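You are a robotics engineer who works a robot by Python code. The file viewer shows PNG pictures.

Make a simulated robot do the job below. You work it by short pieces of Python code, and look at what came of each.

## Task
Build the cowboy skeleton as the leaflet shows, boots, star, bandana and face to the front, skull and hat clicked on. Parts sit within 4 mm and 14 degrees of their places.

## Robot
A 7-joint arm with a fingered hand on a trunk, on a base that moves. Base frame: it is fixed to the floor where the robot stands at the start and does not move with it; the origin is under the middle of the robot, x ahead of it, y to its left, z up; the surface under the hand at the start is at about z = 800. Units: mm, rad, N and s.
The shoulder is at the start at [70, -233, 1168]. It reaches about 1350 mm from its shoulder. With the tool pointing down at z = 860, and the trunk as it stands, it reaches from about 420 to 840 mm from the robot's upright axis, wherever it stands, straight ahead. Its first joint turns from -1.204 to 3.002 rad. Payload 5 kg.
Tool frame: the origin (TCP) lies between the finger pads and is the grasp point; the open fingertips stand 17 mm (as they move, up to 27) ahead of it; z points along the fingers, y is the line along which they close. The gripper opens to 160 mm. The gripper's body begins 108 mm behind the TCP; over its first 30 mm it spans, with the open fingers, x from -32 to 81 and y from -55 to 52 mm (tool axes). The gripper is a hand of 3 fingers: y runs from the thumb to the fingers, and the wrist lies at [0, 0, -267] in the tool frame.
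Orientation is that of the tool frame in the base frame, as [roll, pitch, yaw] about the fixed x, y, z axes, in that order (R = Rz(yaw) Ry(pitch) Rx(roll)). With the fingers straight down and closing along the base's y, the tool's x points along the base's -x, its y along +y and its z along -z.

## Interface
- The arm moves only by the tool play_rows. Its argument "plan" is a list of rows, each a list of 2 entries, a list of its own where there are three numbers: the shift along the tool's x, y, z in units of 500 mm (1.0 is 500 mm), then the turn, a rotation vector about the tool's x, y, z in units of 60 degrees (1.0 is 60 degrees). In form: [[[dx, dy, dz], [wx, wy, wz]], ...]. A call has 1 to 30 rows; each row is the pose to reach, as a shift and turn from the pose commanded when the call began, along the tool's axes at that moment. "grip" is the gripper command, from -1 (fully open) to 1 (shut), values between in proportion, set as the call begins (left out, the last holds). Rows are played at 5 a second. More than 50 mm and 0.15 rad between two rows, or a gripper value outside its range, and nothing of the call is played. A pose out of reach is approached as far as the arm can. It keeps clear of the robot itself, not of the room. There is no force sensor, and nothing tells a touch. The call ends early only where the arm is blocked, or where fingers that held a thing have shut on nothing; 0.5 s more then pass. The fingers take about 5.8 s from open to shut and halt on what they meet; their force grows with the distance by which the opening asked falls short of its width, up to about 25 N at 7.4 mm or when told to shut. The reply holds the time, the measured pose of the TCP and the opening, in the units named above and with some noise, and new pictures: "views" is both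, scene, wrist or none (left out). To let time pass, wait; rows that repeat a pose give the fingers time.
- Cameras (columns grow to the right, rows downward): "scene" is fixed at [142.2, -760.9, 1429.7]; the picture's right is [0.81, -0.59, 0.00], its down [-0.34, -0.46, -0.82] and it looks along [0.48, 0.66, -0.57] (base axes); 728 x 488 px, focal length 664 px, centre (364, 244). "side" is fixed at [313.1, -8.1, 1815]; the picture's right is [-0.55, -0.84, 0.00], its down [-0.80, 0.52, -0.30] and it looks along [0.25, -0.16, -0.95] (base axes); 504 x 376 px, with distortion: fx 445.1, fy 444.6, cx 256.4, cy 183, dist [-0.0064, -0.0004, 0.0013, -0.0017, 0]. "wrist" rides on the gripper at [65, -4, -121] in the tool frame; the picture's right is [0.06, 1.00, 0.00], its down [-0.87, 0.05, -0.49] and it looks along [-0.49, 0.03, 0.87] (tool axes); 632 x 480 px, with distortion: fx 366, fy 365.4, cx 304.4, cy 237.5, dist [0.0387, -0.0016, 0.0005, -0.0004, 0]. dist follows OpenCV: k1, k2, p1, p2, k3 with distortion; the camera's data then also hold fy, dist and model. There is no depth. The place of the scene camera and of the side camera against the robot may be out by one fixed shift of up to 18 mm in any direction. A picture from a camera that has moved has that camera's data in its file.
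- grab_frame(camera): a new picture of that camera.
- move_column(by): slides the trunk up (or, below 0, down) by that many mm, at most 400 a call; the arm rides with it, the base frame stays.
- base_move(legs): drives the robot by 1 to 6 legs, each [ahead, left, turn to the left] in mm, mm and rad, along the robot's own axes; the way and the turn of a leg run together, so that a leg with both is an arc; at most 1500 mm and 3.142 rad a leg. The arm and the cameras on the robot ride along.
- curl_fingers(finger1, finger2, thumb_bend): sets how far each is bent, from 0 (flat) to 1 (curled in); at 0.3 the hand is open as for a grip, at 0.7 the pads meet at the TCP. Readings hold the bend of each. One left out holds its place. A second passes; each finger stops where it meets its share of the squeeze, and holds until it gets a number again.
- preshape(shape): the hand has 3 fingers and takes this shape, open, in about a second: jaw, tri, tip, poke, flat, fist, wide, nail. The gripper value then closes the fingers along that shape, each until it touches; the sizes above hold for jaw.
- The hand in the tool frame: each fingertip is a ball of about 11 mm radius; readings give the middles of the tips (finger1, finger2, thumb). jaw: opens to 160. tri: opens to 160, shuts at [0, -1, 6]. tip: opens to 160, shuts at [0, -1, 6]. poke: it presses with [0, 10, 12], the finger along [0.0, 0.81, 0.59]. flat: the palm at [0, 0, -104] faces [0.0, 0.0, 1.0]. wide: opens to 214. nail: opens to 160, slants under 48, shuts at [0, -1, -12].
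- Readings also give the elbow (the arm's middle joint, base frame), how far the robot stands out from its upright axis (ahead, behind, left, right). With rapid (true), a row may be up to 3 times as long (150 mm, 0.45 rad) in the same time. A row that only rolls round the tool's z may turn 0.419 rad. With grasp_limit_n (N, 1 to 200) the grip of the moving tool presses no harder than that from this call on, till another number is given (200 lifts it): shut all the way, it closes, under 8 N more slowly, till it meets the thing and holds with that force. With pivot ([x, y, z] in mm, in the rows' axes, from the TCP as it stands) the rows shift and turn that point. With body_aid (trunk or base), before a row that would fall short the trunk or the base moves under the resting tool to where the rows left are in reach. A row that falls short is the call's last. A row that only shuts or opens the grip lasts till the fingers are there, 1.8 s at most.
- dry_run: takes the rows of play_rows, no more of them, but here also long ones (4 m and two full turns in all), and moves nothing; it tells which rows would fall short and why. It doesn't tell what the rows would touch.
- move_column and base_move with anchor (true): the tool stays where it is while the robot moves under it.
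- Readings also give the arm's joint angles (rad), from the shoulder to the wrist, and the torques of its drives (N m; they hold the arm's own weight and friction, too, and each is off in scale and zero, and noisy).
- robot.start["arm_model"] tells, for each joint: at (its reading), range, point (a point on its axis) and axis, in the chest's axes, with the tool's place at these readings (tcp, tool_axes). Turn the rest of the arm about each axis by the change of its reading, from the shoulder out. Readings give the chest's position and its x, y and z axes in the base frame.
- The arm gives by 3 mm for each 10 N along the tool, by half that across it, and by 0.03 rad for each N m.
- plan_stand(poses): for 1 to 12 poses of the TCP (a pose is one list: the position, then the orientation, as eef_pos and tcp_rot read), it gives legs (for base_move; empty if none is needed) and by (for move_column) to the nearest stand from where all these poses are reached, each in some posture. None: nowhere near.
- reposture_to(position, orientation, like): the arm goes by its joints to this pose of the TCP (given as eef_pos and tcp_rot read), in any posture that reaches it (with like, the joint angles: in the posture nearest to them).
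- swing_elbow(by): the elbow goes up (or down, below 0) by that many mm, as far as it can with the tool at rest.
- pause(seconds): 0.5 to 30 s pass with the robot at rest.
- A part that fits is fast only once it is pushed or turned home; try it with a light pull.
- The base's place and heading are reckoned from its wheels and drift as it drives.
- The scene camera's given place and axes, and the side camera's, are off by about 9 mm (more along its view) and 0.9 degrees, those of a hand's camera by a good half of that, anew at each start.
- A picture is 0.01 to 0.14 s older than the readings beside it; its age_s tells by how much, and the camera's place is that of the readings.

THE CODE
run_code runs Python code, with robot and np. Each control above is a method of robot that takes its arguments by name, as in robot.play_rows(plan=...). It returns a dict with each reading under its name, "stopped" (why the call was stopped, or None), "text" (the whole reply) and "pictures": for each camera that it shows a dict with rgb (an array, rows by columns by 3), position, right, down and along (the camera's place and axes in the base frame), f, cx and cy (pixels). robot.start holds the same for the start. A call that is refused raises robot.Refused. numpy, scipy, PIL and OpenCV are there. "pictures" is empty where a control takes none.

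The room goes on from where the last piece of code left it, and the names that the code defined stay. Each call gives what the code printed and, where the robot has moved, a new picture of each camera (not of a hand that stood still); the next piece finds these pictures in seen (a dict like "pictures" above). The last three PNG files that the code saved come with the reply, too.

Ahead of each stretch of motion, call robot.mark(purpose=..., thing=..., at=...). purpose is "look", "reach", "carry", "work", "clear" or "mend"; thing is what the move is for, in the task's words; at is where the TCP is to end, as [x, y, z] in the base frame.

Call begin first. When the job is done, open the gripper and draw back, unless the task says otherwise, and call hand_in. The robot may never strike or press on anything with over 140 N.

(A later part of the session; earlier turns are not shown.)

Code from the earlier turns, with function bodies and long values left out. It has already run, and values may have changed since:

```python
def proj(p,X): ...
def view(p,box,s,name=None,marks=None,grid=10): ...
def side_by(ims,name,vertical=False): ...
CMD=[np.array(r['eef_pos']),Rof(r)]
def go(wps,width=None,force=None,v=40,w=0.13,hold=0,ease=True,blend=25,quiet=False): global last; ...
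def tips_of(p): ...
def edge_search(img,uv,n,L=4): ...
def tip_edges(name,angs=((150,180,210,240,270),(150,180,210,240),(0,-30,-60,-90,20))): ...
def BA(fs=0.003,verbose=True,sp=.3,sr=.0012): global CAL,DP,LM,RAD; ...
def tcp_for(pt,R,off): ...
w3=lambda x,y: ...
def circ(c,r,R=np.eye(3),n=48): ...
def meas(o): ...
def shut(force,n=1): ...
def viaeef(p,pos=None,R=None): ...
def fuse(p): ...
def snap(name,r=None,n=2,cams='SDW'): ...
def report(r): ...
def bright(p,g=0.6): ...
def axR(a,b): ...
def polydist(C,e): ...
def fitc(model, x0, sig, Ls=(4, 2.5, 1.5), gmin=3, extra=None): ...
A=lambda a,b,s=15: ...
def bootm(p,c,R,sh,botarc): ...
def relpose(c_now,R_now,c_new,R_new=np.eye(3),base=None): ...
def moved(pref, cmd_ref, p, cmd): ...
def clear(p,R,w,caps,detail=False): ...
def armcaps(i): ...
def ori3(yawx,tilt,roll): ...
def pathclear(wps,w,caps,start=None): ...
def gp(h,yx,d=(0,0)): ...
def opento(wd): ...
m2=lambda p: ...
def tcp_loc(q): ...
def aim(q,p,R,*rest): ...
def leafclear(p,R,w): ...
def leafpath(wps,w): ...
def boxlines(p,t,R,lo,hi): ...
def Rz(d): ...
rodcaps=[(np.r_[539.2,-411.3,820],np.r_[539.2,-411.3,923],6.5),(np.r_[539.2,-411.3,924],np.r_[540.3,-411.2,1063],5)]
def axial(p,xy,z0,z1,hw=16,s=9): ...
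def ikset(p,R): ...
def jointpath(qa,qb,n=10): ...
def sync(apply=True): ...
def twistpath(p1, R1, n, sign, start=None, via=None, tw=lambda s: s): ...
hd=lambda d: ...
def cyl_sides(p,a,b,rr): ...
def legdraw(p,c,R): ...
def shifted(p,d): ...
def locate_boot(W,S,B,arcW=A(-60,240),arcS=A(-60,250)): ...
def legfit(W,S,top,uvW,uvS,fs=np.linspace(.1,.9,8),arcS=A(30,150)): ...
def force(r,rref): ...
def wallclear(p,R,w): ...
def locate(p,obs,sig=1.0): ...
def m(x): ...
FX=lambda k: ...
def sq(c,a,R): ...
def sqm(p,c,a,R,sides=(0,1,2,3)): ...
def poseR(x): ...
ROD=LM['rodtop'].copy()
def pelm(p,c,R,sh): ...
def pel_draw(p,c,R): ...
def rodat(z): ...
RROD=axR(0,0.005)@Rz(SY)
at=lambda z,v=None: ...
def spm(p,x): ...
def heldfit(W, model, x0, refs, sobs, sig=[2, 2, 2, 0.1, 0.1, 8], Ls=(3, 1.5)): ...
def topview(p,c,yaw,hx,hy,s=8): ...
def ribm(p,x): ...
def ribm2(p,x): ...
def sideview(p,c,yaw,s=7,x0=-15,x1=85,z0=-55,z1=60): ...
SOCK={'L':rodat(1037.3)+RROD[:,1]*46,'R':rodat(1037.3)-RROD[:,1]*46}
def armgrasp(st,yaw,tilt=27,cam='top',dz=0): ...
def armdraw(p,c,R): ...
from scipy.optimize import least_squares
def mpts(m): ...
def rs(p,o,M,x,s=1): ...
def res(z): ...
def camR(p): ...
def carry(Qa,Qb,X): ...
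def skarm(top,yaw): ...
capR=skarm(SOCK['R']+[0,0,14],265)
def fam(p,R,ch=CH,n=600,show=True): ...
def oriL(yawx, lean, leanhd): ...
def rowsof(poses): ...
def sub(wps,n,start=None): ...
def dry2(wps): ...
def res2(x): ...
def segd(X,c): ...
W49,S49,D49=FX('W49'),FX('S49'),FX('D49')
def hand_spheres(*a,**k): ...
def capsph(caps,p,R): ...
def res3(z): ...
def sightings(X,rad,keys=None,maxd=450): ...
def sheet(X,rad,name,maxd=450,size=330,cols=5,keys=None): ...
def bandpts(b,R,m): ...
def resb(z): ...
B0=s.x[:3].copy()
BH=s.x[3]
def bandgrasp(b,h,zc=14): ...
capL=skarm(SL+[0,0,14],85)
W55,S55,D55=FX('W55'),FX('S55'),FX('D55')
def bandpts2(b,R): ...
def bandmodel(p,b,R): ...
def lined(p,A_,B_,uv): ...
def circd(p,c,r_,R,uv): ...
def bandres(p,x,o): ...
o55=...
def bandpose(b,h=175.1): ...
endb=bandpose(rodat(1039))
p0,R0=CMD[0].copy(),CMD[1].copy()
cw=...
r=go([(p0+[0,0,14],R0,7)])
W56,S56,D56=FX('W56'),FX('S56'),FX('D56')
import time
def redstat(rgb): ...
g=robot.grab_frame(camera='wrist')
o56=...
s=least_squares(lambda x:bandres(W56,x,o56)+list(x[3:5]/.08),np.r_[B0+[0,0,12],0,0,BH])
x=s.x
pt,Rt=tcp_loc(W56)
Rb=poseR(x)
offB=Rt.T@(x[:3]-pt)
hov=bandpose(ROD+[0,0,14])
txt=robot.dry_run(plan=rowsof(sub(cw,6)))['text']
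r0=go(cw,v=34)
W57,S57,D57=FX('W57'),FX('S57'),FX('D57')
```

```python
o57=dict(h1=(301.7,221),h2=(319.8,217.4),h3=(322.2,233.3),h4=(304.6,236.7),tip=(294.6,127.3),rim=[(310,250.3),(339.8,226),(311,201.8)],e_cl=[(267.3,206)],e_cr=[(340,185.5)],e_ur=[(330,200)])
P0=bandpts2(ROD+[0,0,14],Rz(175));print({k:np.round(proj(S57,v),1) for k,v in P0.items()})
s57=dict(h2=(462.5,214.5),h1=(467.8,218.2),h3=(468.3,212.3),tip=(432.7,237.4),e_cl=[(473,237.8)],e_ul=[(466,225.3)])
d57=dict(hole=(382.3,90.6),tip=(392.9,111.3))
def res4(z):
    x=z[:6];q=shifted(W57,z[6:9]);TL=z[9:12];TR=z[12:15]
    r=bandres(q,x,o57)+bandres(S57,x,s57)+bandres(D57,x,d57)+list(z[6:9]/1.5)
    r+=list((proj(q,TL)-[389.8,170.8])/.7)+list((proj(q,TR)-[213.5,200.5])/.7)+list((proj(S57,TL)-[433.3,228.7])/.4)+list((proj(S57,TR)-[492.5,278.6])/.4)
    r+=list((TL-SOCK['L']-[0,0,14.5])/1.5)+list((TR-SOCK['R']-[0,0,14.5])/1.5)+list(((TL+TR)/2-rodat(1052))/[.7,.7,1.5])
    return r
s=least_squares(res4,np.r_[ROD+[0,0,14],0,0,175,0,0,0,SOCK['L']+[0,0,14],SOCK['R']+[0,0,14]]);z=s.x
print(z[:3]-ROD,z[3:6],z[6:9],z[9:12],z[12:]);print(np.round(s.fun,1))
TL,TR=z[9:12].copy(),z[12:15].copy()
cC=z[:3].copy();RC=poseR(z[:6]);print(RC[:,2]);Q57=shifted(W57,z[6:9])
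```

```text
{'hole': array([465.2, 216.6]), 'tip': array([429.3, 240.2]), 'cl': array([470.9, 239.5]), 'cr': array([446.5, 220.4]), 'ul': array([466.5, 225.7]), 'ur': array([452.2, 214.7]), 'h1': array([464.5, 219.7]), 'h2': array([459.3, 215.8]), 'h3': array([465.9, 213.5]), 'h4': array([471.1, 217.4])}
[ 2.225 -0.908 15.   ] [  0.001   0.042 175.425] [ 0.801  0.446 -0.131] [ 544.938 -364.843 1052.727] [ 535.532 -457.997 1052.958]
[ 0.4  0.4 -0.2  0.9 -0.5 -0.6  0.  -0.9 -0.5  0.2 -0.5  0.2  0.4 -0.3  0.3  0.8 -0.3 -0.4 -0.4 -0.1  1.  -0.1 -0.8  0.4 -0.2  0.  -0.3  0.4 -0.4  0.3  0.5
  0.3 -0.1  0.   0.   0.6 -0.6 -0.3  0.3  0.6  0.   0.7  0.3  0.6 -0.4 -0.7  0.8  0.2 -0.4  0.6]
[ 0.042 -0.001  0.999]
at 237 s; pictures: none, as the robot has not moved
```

```python
baseC=[CMD[0].copy(),CMD[1].copy()];RBN=RROD@Rz(180)
t=relpose(cC,RC,ROD+[0,0,2.5],RBN,baseC)
r0=go([(t[0],t[1],8)])
snap('58',r0);W58,S58,D58=FX('W58'),FX('S58'),FX('D58')
P0=bandpts2(ROD+[0,0,2.5],RBN)
view(W58,(190,90,430,310),5,'w.png',marks=[o57[k] for k in ['h1','h2','h3','h4','tip']]+[proj(moved(Q57,W57['cmd'],W58,CMD),v) for v in (TL,TR)])
view(S58,(420,200,500,270),14,'s.png',marks=[proj(S58,v) for v in P0.values()])
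view(D58,(360,80,405,125),22,'d.png',marks=[proj(D58,v) for v in P0.values()])
```

```text
t 237.4 pos [541.9, -413.9, 1088.5] err [ 2.043 -0.834  0.295] mrad [ 2.  9. -2.] w 14.4 stopped None
   q [0.827, 2.007, -1.316, 1.836, -0.963, 0.213, 0.99] elbow [161.3, -603.8, 1644.3] tq [0.71, 36.38, 15.19, -0.28, 0.88, -0.09, -0.47] trunk 50.0
tips [[15.6, 17.8, 6.1], [-15.3, 13.4, 6.8], [0.2, -20.6, 3.6]] cam tcp err [ 0.327 -1.743  0.233] [ 0.706  6.674 -1.207]
at 237 s; pictures: scene, wrist, side, w.png, s.png, d.png
```

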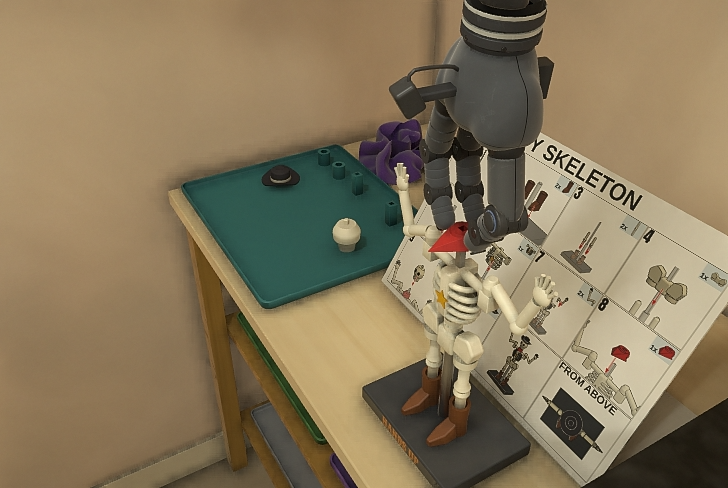

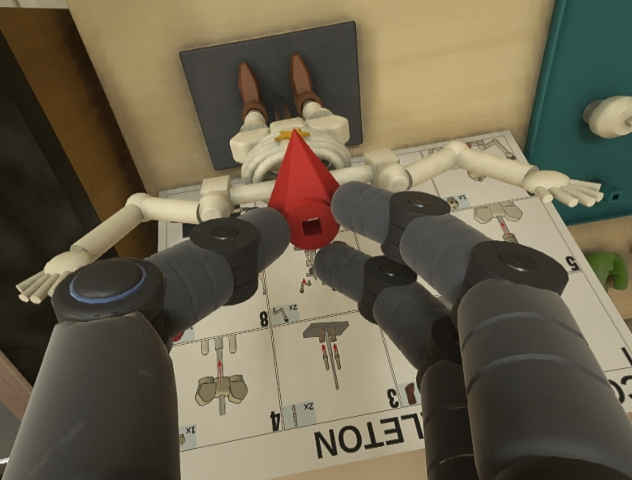

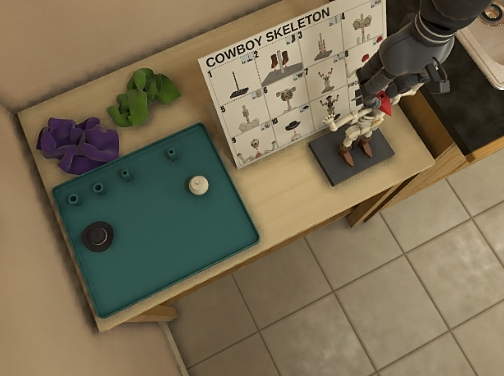

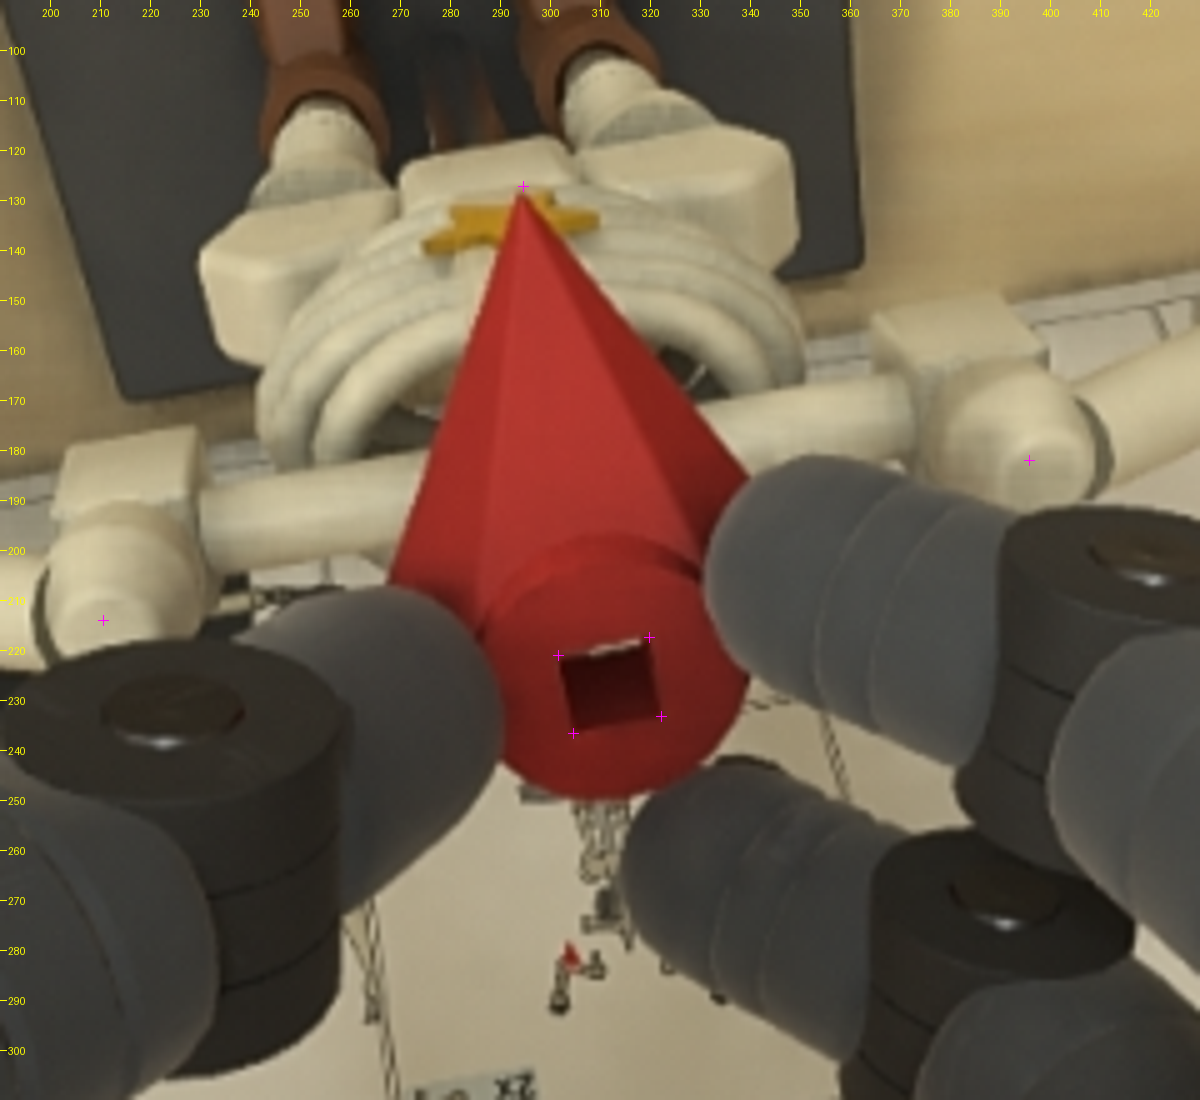

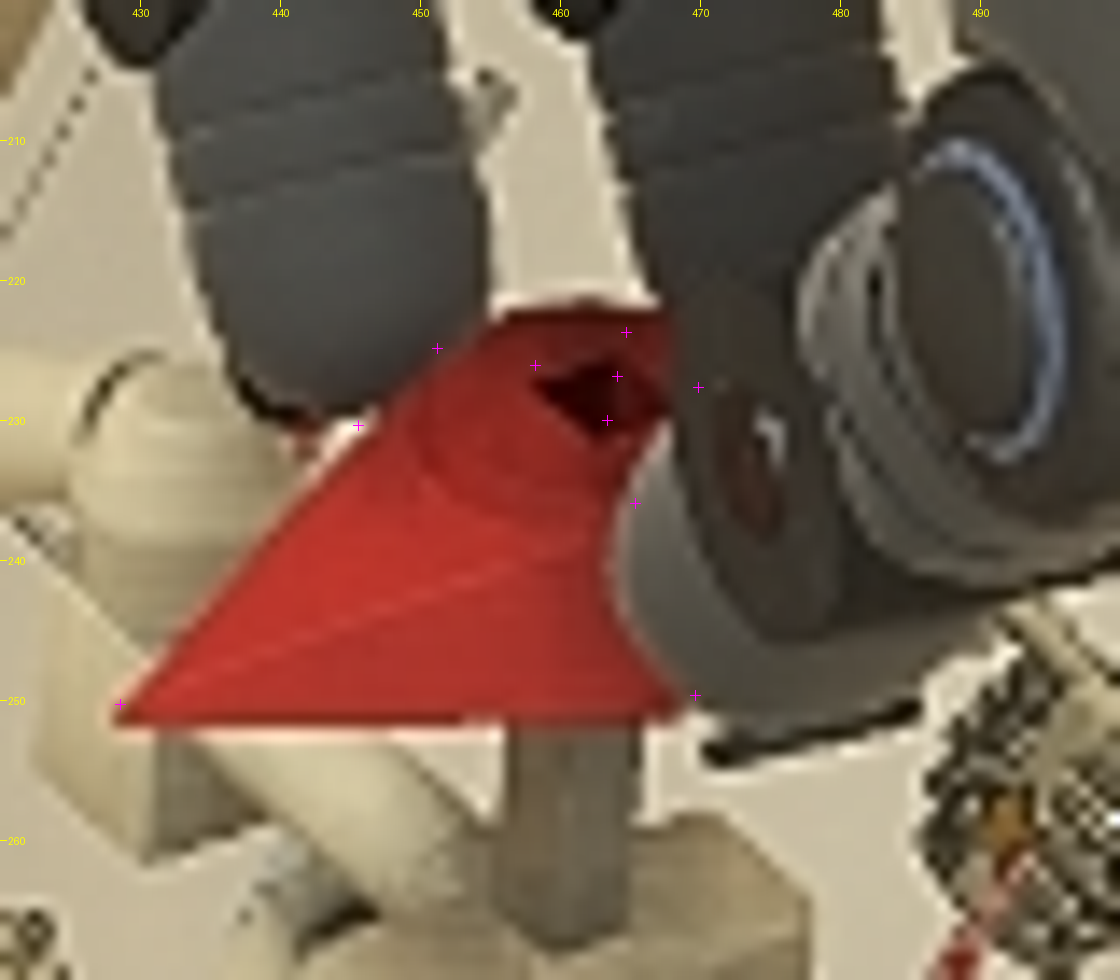

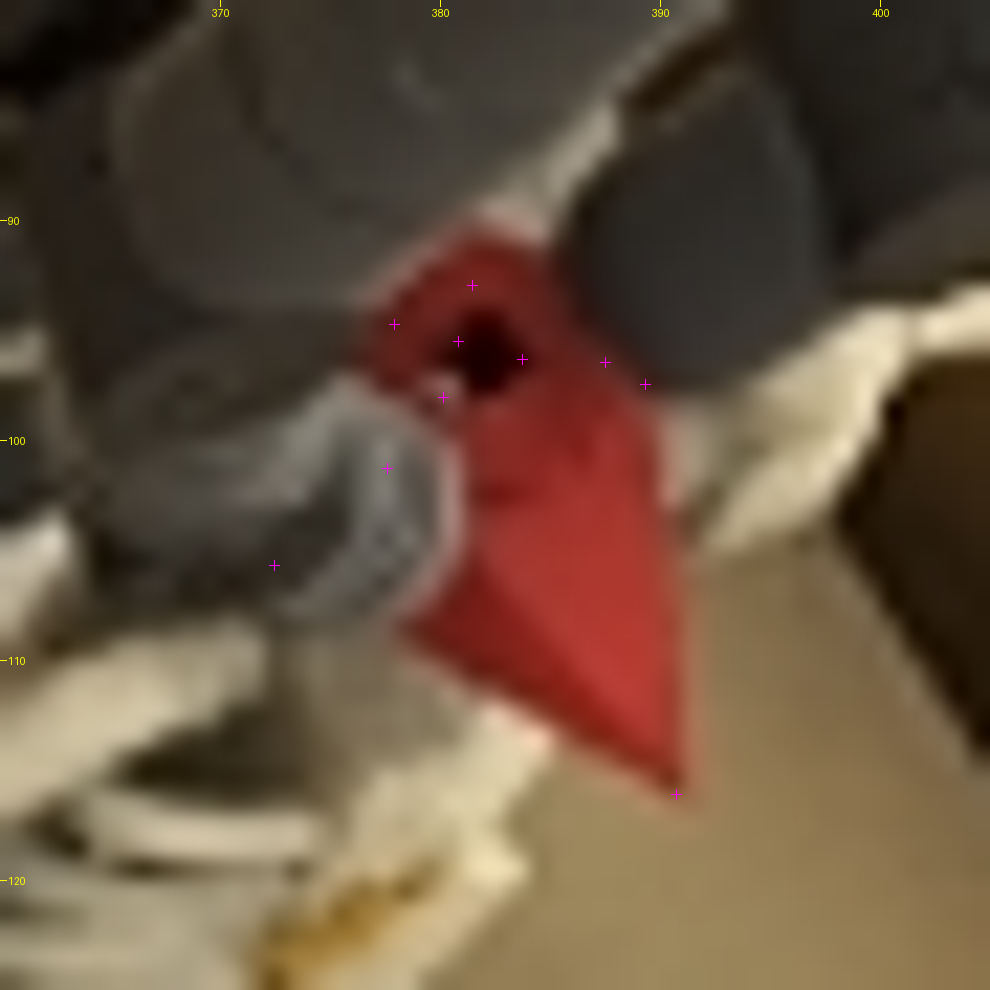

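```python
Qm=moved(Q57,W57['cmd'],W58,CMD)
def res5(d):
    P=bandpts2(ROD+[0,0,2.5]+d,RBN);q=shifted(Qm,d)
    return list((proj(S58,P['h2'])-[457.7,227.3])/.5)+list((proj(S58,P['h1'])-[462.7,231.6])/.5)+list((proj(S58,P['tip'])-[427.6,251.4])/.5)+list((proj(D58,P['hole'])-[381.3,96.2])/.4)+list((proj(D58,P['tip'])-[391.2,116.6])/.5)+list((proj(q,TL)-[397.8,184.3])/.8)+list((proj(q,TR)-[211.8,216.3])/1)
s=least_squares(res5,np.zeros(3));d=s.x;print(d,np.round(s.fun,1))
assert np.linalg.norm(d[:2])<2.2
cx=np.array([-d[0],-d[1],0])
t1=relpose(cC,RC,ROD+cx+[0,0,1.5],RBN,baseC);t2=relpose(cC,RC,rodat(1053)+cx*.8,RBN,baseC)
r1=go([(t1[0],t1[1],2),(t2[0],t2[1],3)],blend=1)
print(force(r1,r0))
snap('59',r1);W59,S59,D59=FX('W59'),FX('S59'),FX('D59')
P0=bandpts2(rodat(1053),RBN)
view(W59,(190,90,430,310),5,'w.png',marks=[o57[k] for k in ['h1','h2','h3','h4','tip']])
view(S59,(420,210,510,295),12,'s.png',marks=[proj(S59,v) for v in P0.values()])
```

```text
[-1.118 -0.402 -0.79 ] [-0.2  0.1  0.1 -0.5  0.6  0.5 -0.1 -0.3 -0.1  0.2 -0.5  0.2  0.3  0.3]
t 239.3 pos [542.7, -414.0, 1072.1] err [ 2.032 -1.259 -0.106] mrad [-4.  0. -2.] w 15.1 stopped None
   q [0.824, 1.991, -1.339, 1.833, -0.935, 0.192, 0.993] elbow [172.5, -602.7, 1640.5] tq [0.63, 36.2, 15.0, -0.43, 0.92, -0.3, -0.48] trunk 50.0
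[-0.618  0.379  0.908]
tips [[15.6, 17.8, 6.1], [-15.2, 13.1, 6.0], [0.2, -20.6, 3.6]] cam tcp err [ 2.206 -0.392 -0.342] [-2.235  0.726 -2.264]
at 239 s; pictures: scene, wrist, side, w.png, s.png
```

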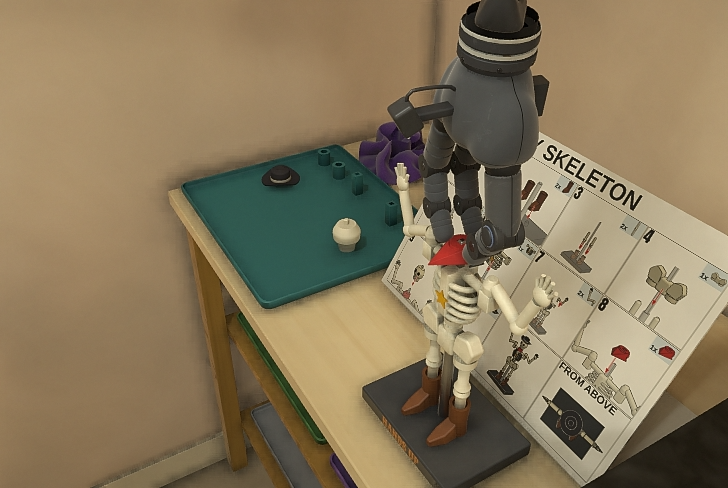

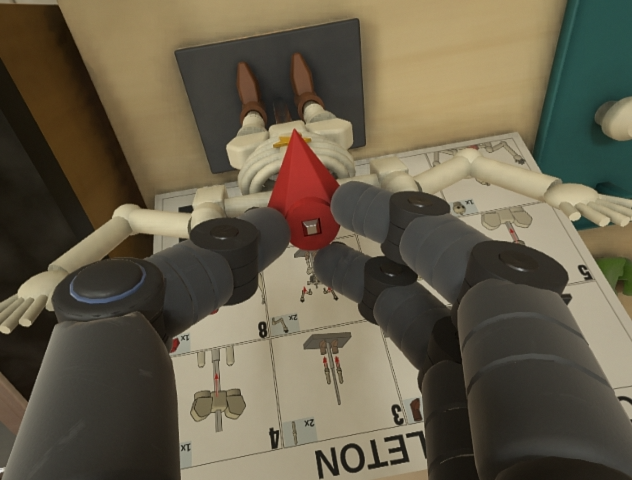

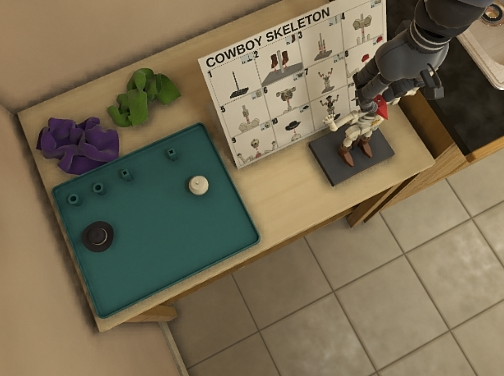

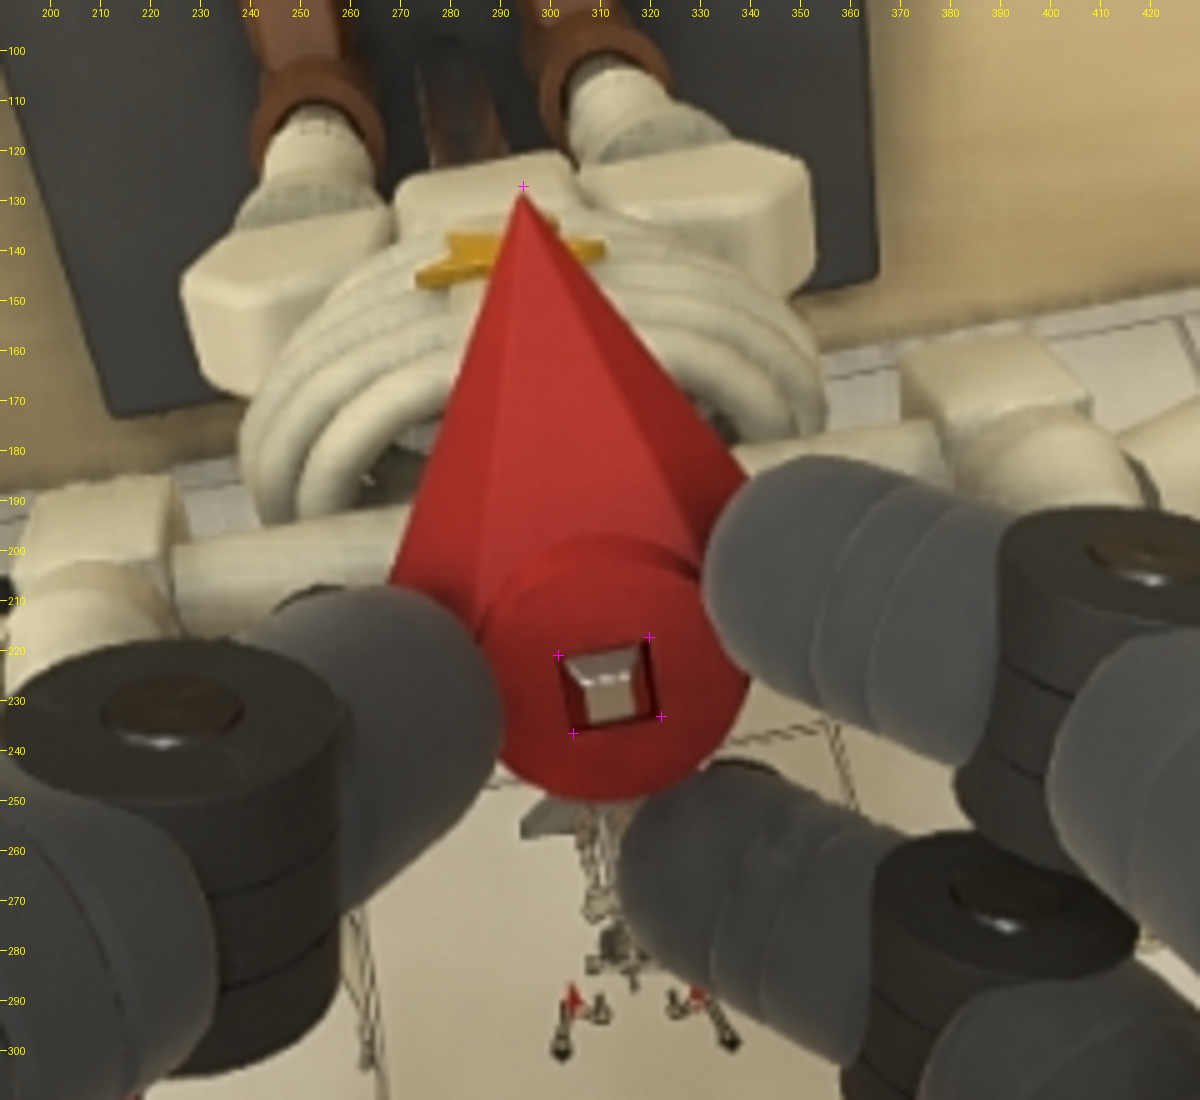

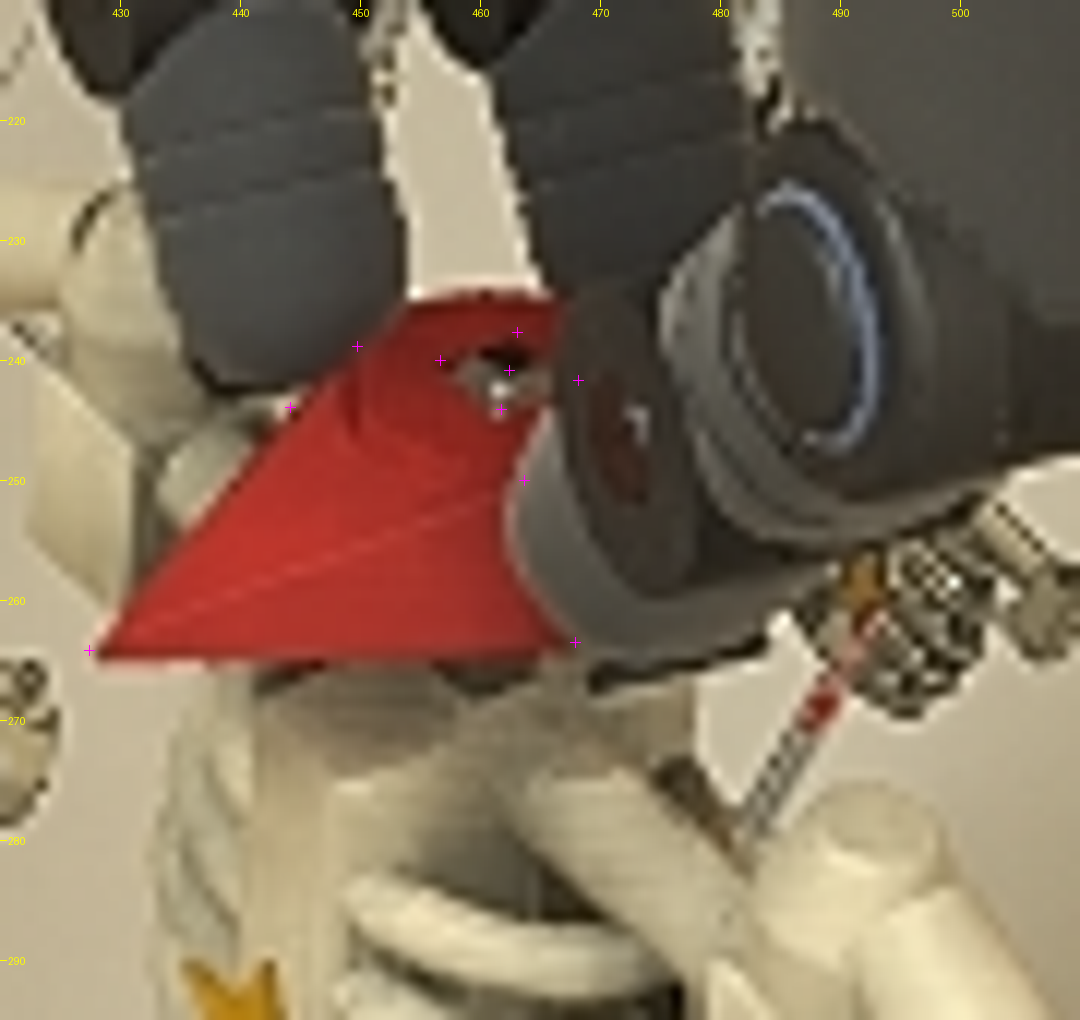

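```python
t3=relpose(cC,RC,rodat(1040)+cx*.8,RBN,baseC)
capL=skarm(TL,85);capR=skarm(TR,265)
print(clear(t3[0]+[2,-.5,0],t3[1],25,capL+capR,detail=True))
r2=go([(t3[0],t3[1],4)]);print(force(r2,r1))
snap('60',r2);W60,S60,D60=FX('W60'),FX('S60'),FX('D60')
P0=bandpts2(rodat(1037.3),RBN)
view(S60,(410,220,510,305),11,'s.png',marks=[proj(S60,v) for v in P0.values()])
print(sheet(np.array([654,-55,832.]),42,'w.png',maxd=430))
```

```text
(2.2, 5, array([  0.   , -26.696,  -1.115,  12.2  ]))
t 241.0 pos [541.9, -412.8, 1060.9] err [ 1.312 -0.062  1.694] mrad [-4.  0. -2.] w 15.4 stopped None
   q [0.82, 1.983, -1.36, 1.827, -0.915, 0.183, 0.993] elbow [172.4, -600.6, 1634.8] tq [0.28, 35.81, 14.95, -0.63, 0.76, -0.1, -0.61] trunk 50.0
[ 0.719 -0.173 -0.22 ]
tips [[15.6, 17.8, 6.1], [-15.2, 13.1, 6.0], [0.2, -20.6, 3.6]] cam tcp err [-0.22  -1.799 -0.048] [-5.022  2.498 -2.125]
11
at 241 s; pictures: scene, wrist, side, s.png, w.png
```

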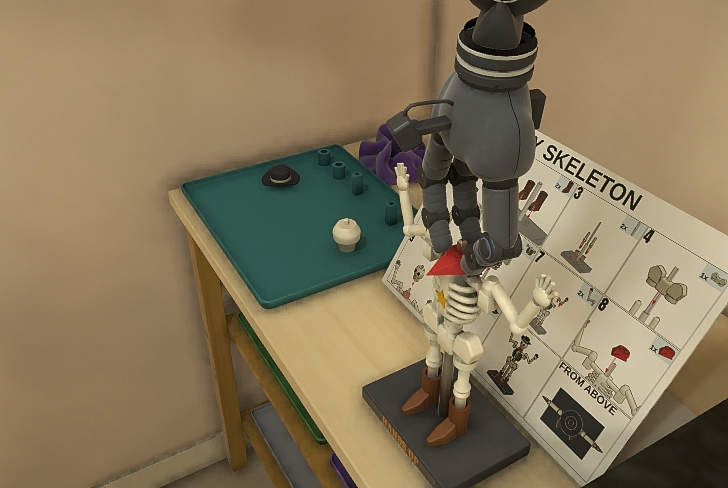

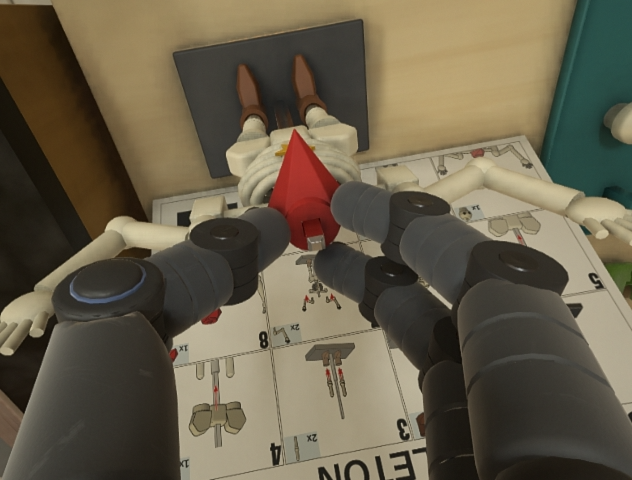

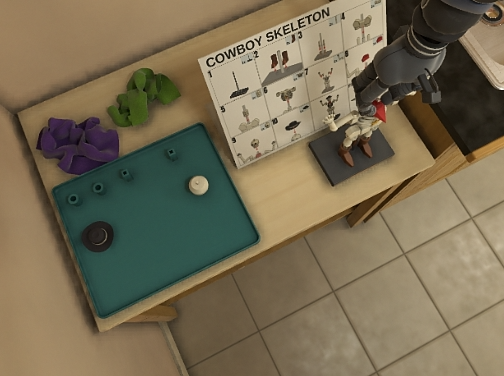

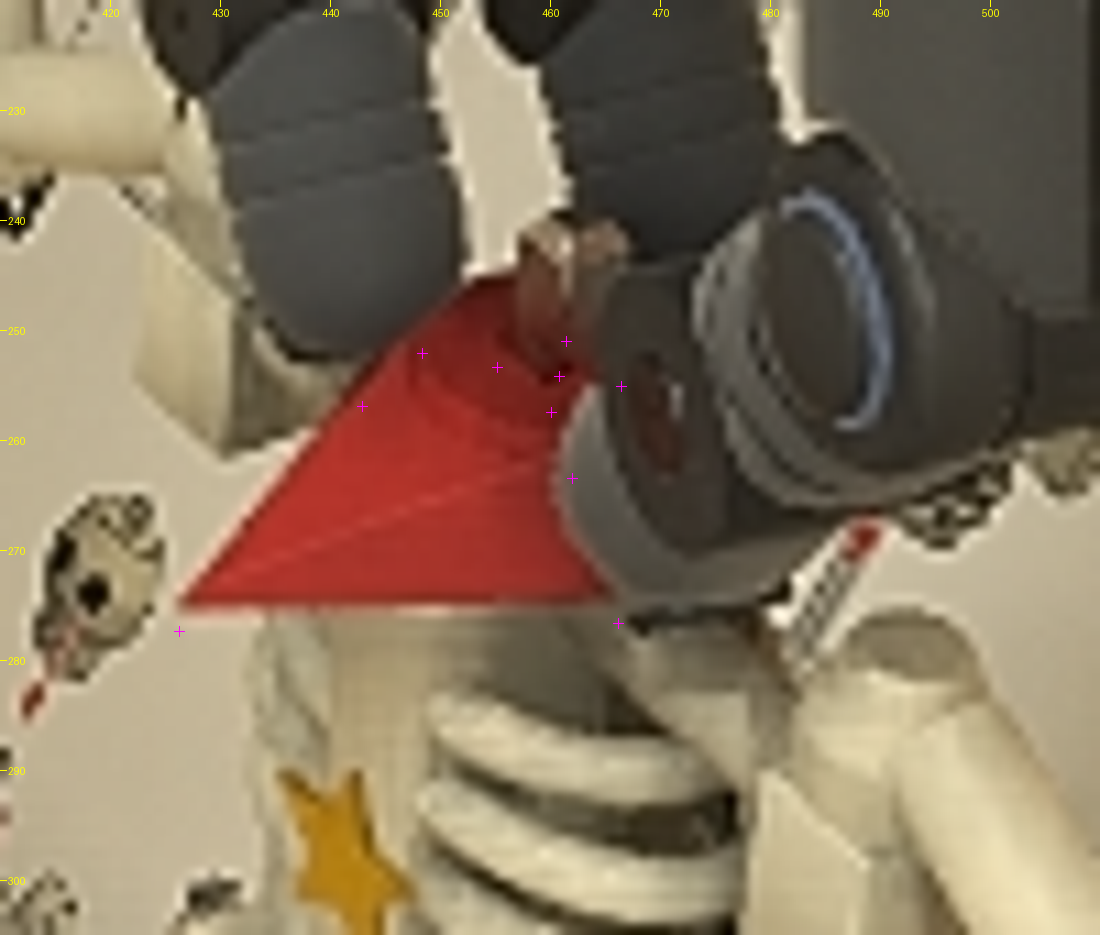

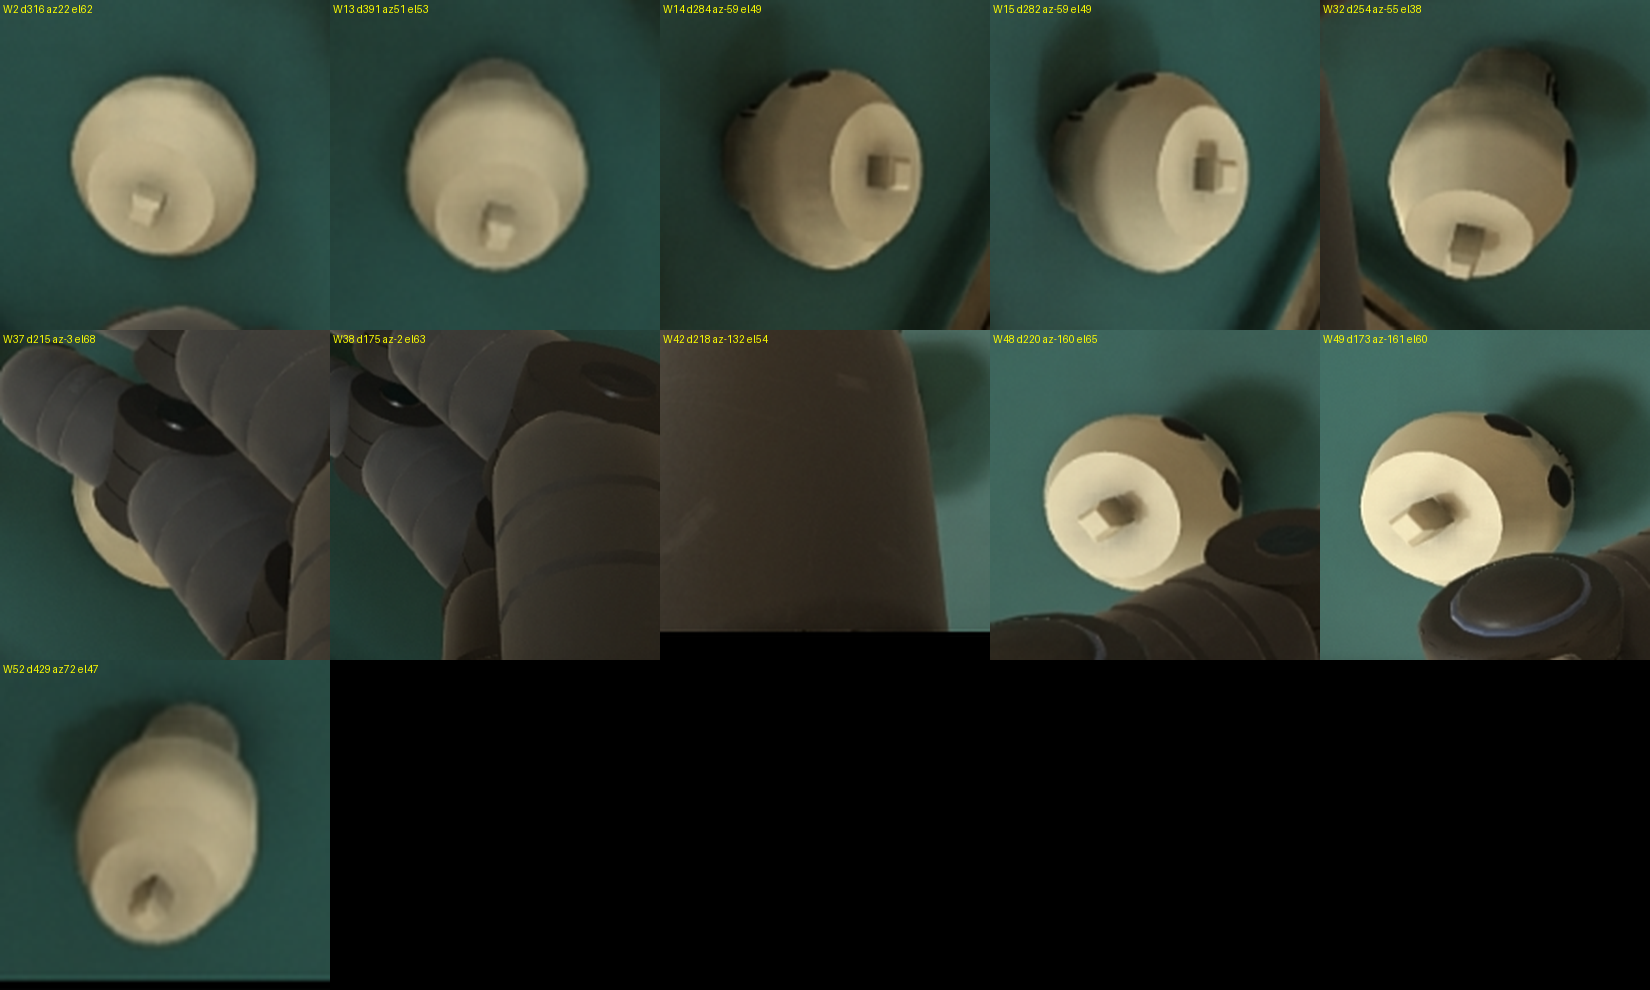

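```python
K0=np.array([653.9,-55.1,803.5])
prof=[(12,0),(13,13),(21,22),(23,30),(21.5,38),(16,46.5)]
def skulldraw(p,b,R,prof=prof,n=24):
    L=[]
    for r_,z_ in prof: L+=[proj(p,v) for v in circ(b+R[:,2]*z_,r_,R,n=n)]
    return L
ims=[]
for k,h in [('W49',75),('W32',55),('W52',36),('S54',22)]:
    p=FX(k);u=proj(p,K0+[0,0,29]);sc=int(800/(2*h))
    ims.append(view(p,(int(u[0]-h),int(u[1]-h),int(u[0]+h),int(u[1]+h)),sc,'a.png'))
side_by(ims[:2],'w.png');side_by(ims[2:],'s.png')
ims=[]
for k,h in [('W48',60),('W56',70)]:
    p=FX(k);u=proj(p,K0+[0,0,29]);sc=int(800/(2*h))
    ims.append(view(p,(max(0,int(u[0]-h)),int(u[1]-h),int(u[0]+h),int(u[1]+h)),sc,'a.png'))
side_by(ims,'d.png')
import os;os.remove('a.png')
```

```text
at 241 s; pictures: w.png, s.png, d.png
```

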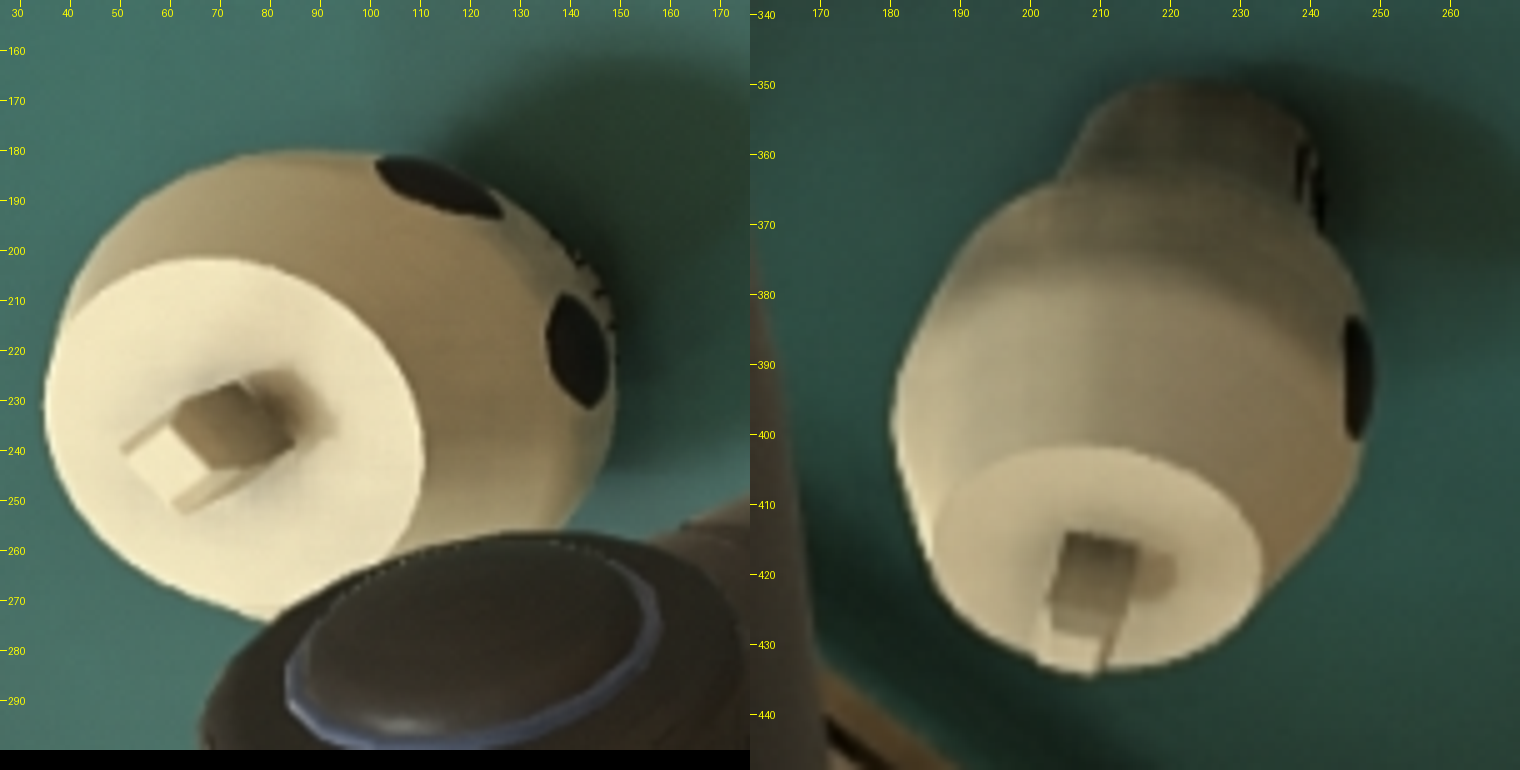

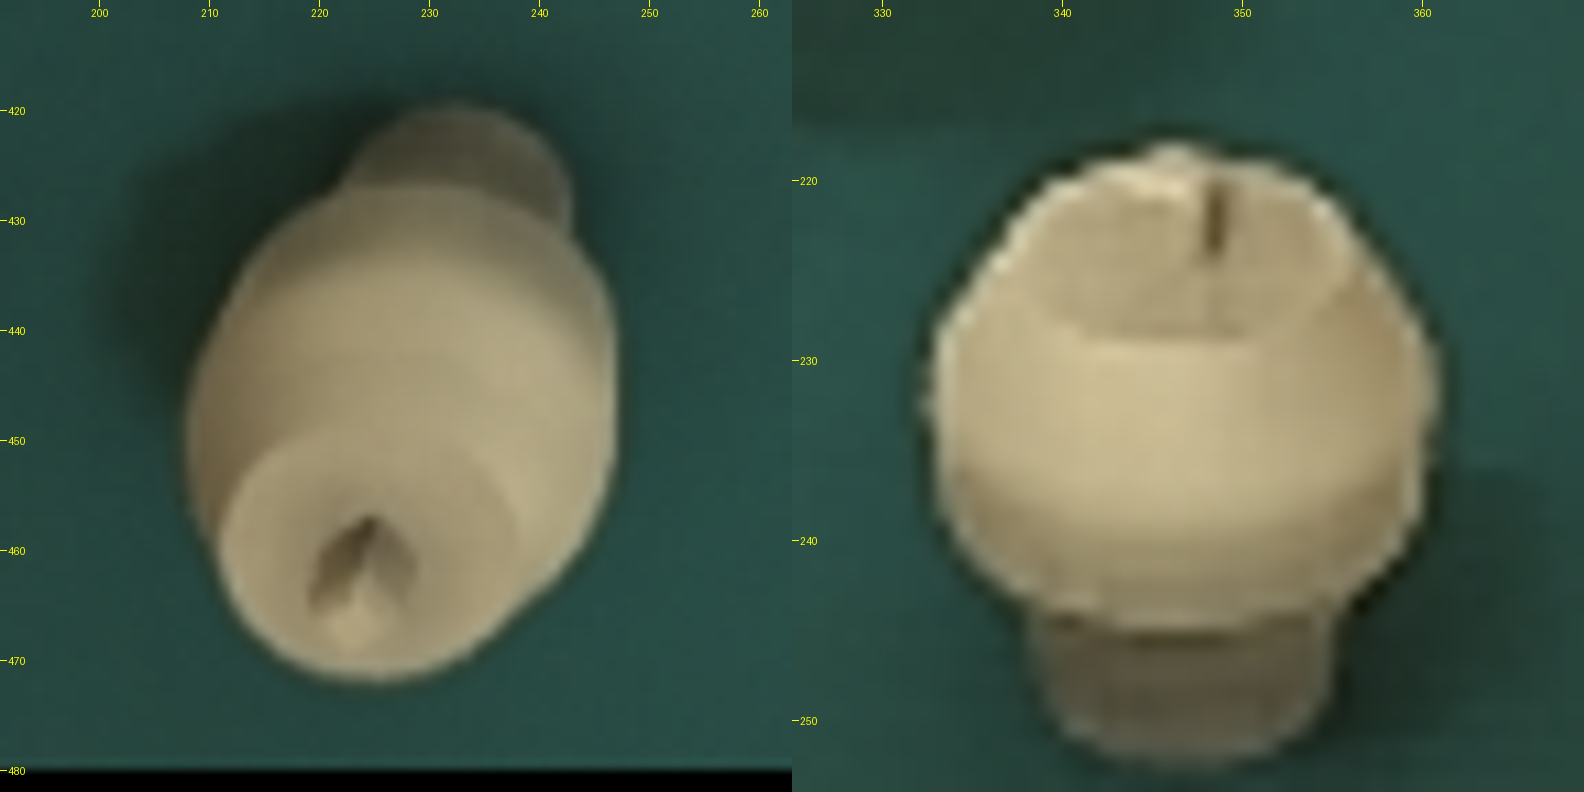

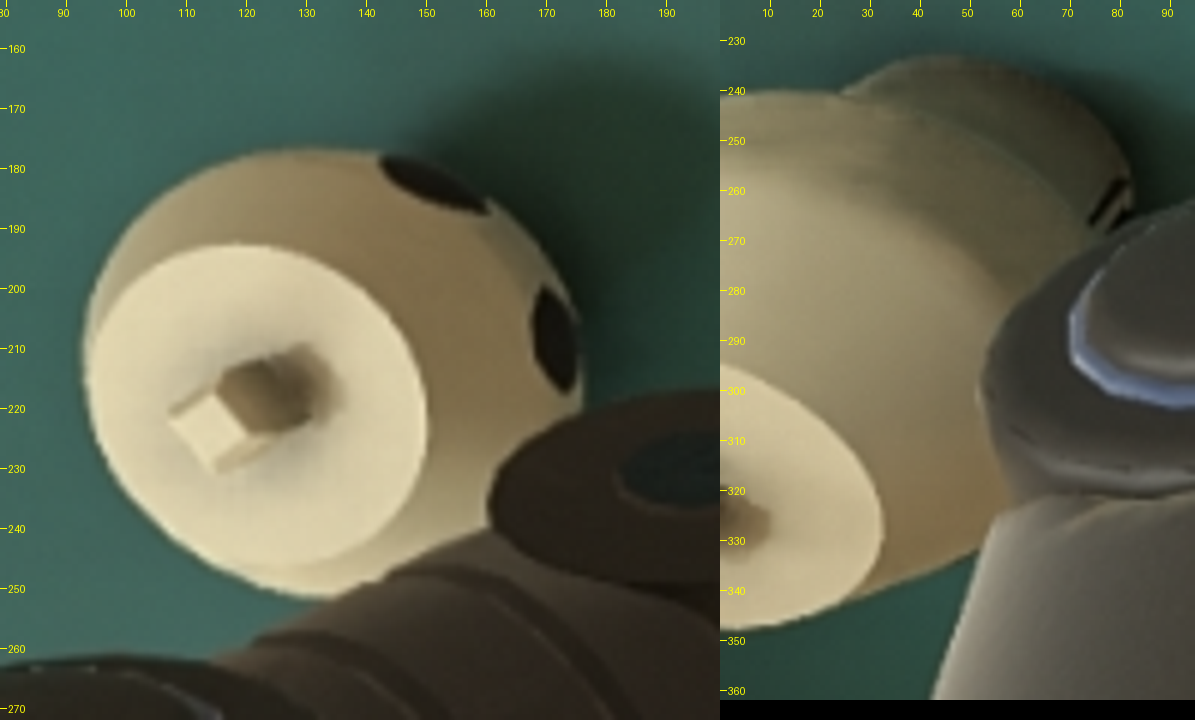

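```python
obk={'W49':dict(c3=[(35.3,230),(66,201.3),(111,242),(100,215.5),(45,258.5),(48,206.5)],c2=[(86,179.8),(60,187),(44.5,203)],peg=(59.5,242.3),eL=(114,187.3),eR=(141.5,220),bFL=(74,225.8),bFR=(85,238.8)),
'W32':dict(c3=[(209,401.3),(233.2,419),(215,433.5),(186,415),(192,427)],c2=[(180,398),(248.3,396),(183,387)],c1=[(218,362.3),(200,365.3),(190,374),(243,374)],c0=[(224,349.3),(210,353.5),(236,355)],peg=(205.7,431.3),bBL=(205.3,413.7),bFL=(215.8,415.3),eL=(246.8,391.5)),
'W52':dict(c3=[(224,472),(210.7,458),(238,458)],c2=[(207.8,450),(247,449)],c1=[(229,426.5),(216,432),(243,432)],c0=[(233,419.3),(224,423.5),(242,426)],peg=(222.8,466.5)),
'S54':dict(c2=[(332.3,232),(361,232)],c1=[(346,245.3),(336,242),(357,242.5)],c0=[(346.5,252.5),(340,250),(353,250)],c3=[(346,229)]),
'W48':dict(c3=[(118,192.6),(150.2,222),(93.5,215),(125,246)],c2=[(131,176.6),(100,191),(133,251.7)],peg=(115.3,222.8),bFL=(123.7,211.6),bFR=(131.3,222.2),eL=(151.3,182.7),eR=(171.3,208.5))}
mk0=np.array([12,21,20,23,32,16,46.5,55,20,9.5,29,3.3])
def skullpts(b,R,m):
    r0_,r1,z1,r2,z2,r3,z3,z4,ex,ey,ez,a=m;f=lambda *v:b+R@np.array(v,float)
    P=dict(peg=f(0,0,z4),eL=f(ex,ey,ez),eR=f(ex,-ey,ez),bFL=f(a,a,z3),bFR=f(a,-a,z3),bBL=f(-a,a,z3),bBR=f(-a,-a,z3))
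    C=dict(c0=(f(0,0,0),r0_),c1=(f(0,0,z1),r1),c2=(f(0,0,z2),r2),c3=(f(0,0,z3),r3));return P,C
def circpx(p,c,r_,R,uv):
    a=np.linspace(0,2*np.pi,73);U=np.array([proj(p,c+r_*(R[:,0]*np.cos(t_)+R[:,1]*np.sin(t_))) for t_ in a]) if not VEC else proj(p,c+r_*(np.outer(np.cos(a),R[:,0])+np.outer(np.sin(a),R[:,1])))
    mid=(U[1:]+U[:-1])/2;i=np.argmin(np.linalg.norm(mid-uv,axis=1));d=U[i+1]-U[i];n=np.array([-d[1],d[0]])/np.linalg.norm(d)
    if n@(mid[i]-U.mean(0))<0:n=-n
    return float((np.array(uv)-mid[i])@n)
try: VEC=proj(W49,np.array([K0,K0+1,K0+2,K0+3])).shape==(4,2)
except Exception: VEC=False
print(VEC)
def skullres(p,b,R,m,o,sg=.5):
    P,C=skullpts(b,R,m);r=[]
    for k,v in o.items():
        if k in P: r+=list((proj(p,P[k])-v)/(sg*1.4))
        else: r+=[circpx(p,C[k][0],C[k][1],R,uv)/sg for uv in v]
    return r
cams={k:FX(k) for k in obk}
def resk(z):
    r=list((z[4:16]-mk0)/4)+[(z[2]-803.5)/.5]
    for i,k in enumerate(obk):
        d=z[16+3*i:19+3*i];r+=list(d/1.)+skullres(shifted(cams[k],d),z[:3],Rz(z[3]),z[4:16],obk[k])
    return r
s=least_squares(resk,np.r_[K0,30,mk0,np.zeros(15)],loss='soft_l1',diff_step=None,x_scale=1.0);z=s.x
print(z[:4],z[4:16],z[16:]);print(np.round(s.fun,1))
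K0=z[:3].copy();KH=z[3];mk=z[4:16].copy()
```

```text
True
[652.547 -55.619 803.703  33.198] [12.34  20.705 20.398 22.539 32.143 15.146 46.653 55.436 19.465  9.213 29.271  3.385] [ 0.718  0.212 -0.285 -1.155 -0.572 -0.622 -1.042 -0.537 -0.691  0.432  0.184  0.558  0.574  0.715  0.131]
[ 0.1 -0.1  0.1 -0.1  0.  -0.2  0.   0.1 -0.1 -0.1  0.1  0.   0.4  0.7  0.2 -0.3 -0.8 -0.   0.   0.1  3.1  0.4 -0.  -1.2 -0.1  0.5  0.5 -0.3  0.3  0.3 -0.2
 -0.7  0.5  0.5  0.2 -1.2 -0.6 -0.6  0.8  0.1  0.8 -1.5 -0.3  1.6  1.5 -0.4  0.2  0.3  0.5 -0.6 -0.1  0.8 -1.9  0.2 -0.6 -0.3 -0.4 -0.2  0.4 -0.4  0.2 -1.
 -0.5 -0.7  0.5  0.4 -0.1 -0.5 -0.1 -0.8 -1.3 -0.   1.   0.6 -0.5  0.   0.5  0.4  0.2  0.6  0.3  0.3  0.5  0.2  0.7  0.2 -0.  -0.8 -0.4  0.6  0.7  0.1 -0.4
 -0.6  0.3 -0.9 -0.2  0.1  0.3 -1.4  0.5 -1.2 -0.2 -0.1 -1.   0.1  0.3  0.8  0.1]
at 241 s; pictures: none, as the robot has not moved
```

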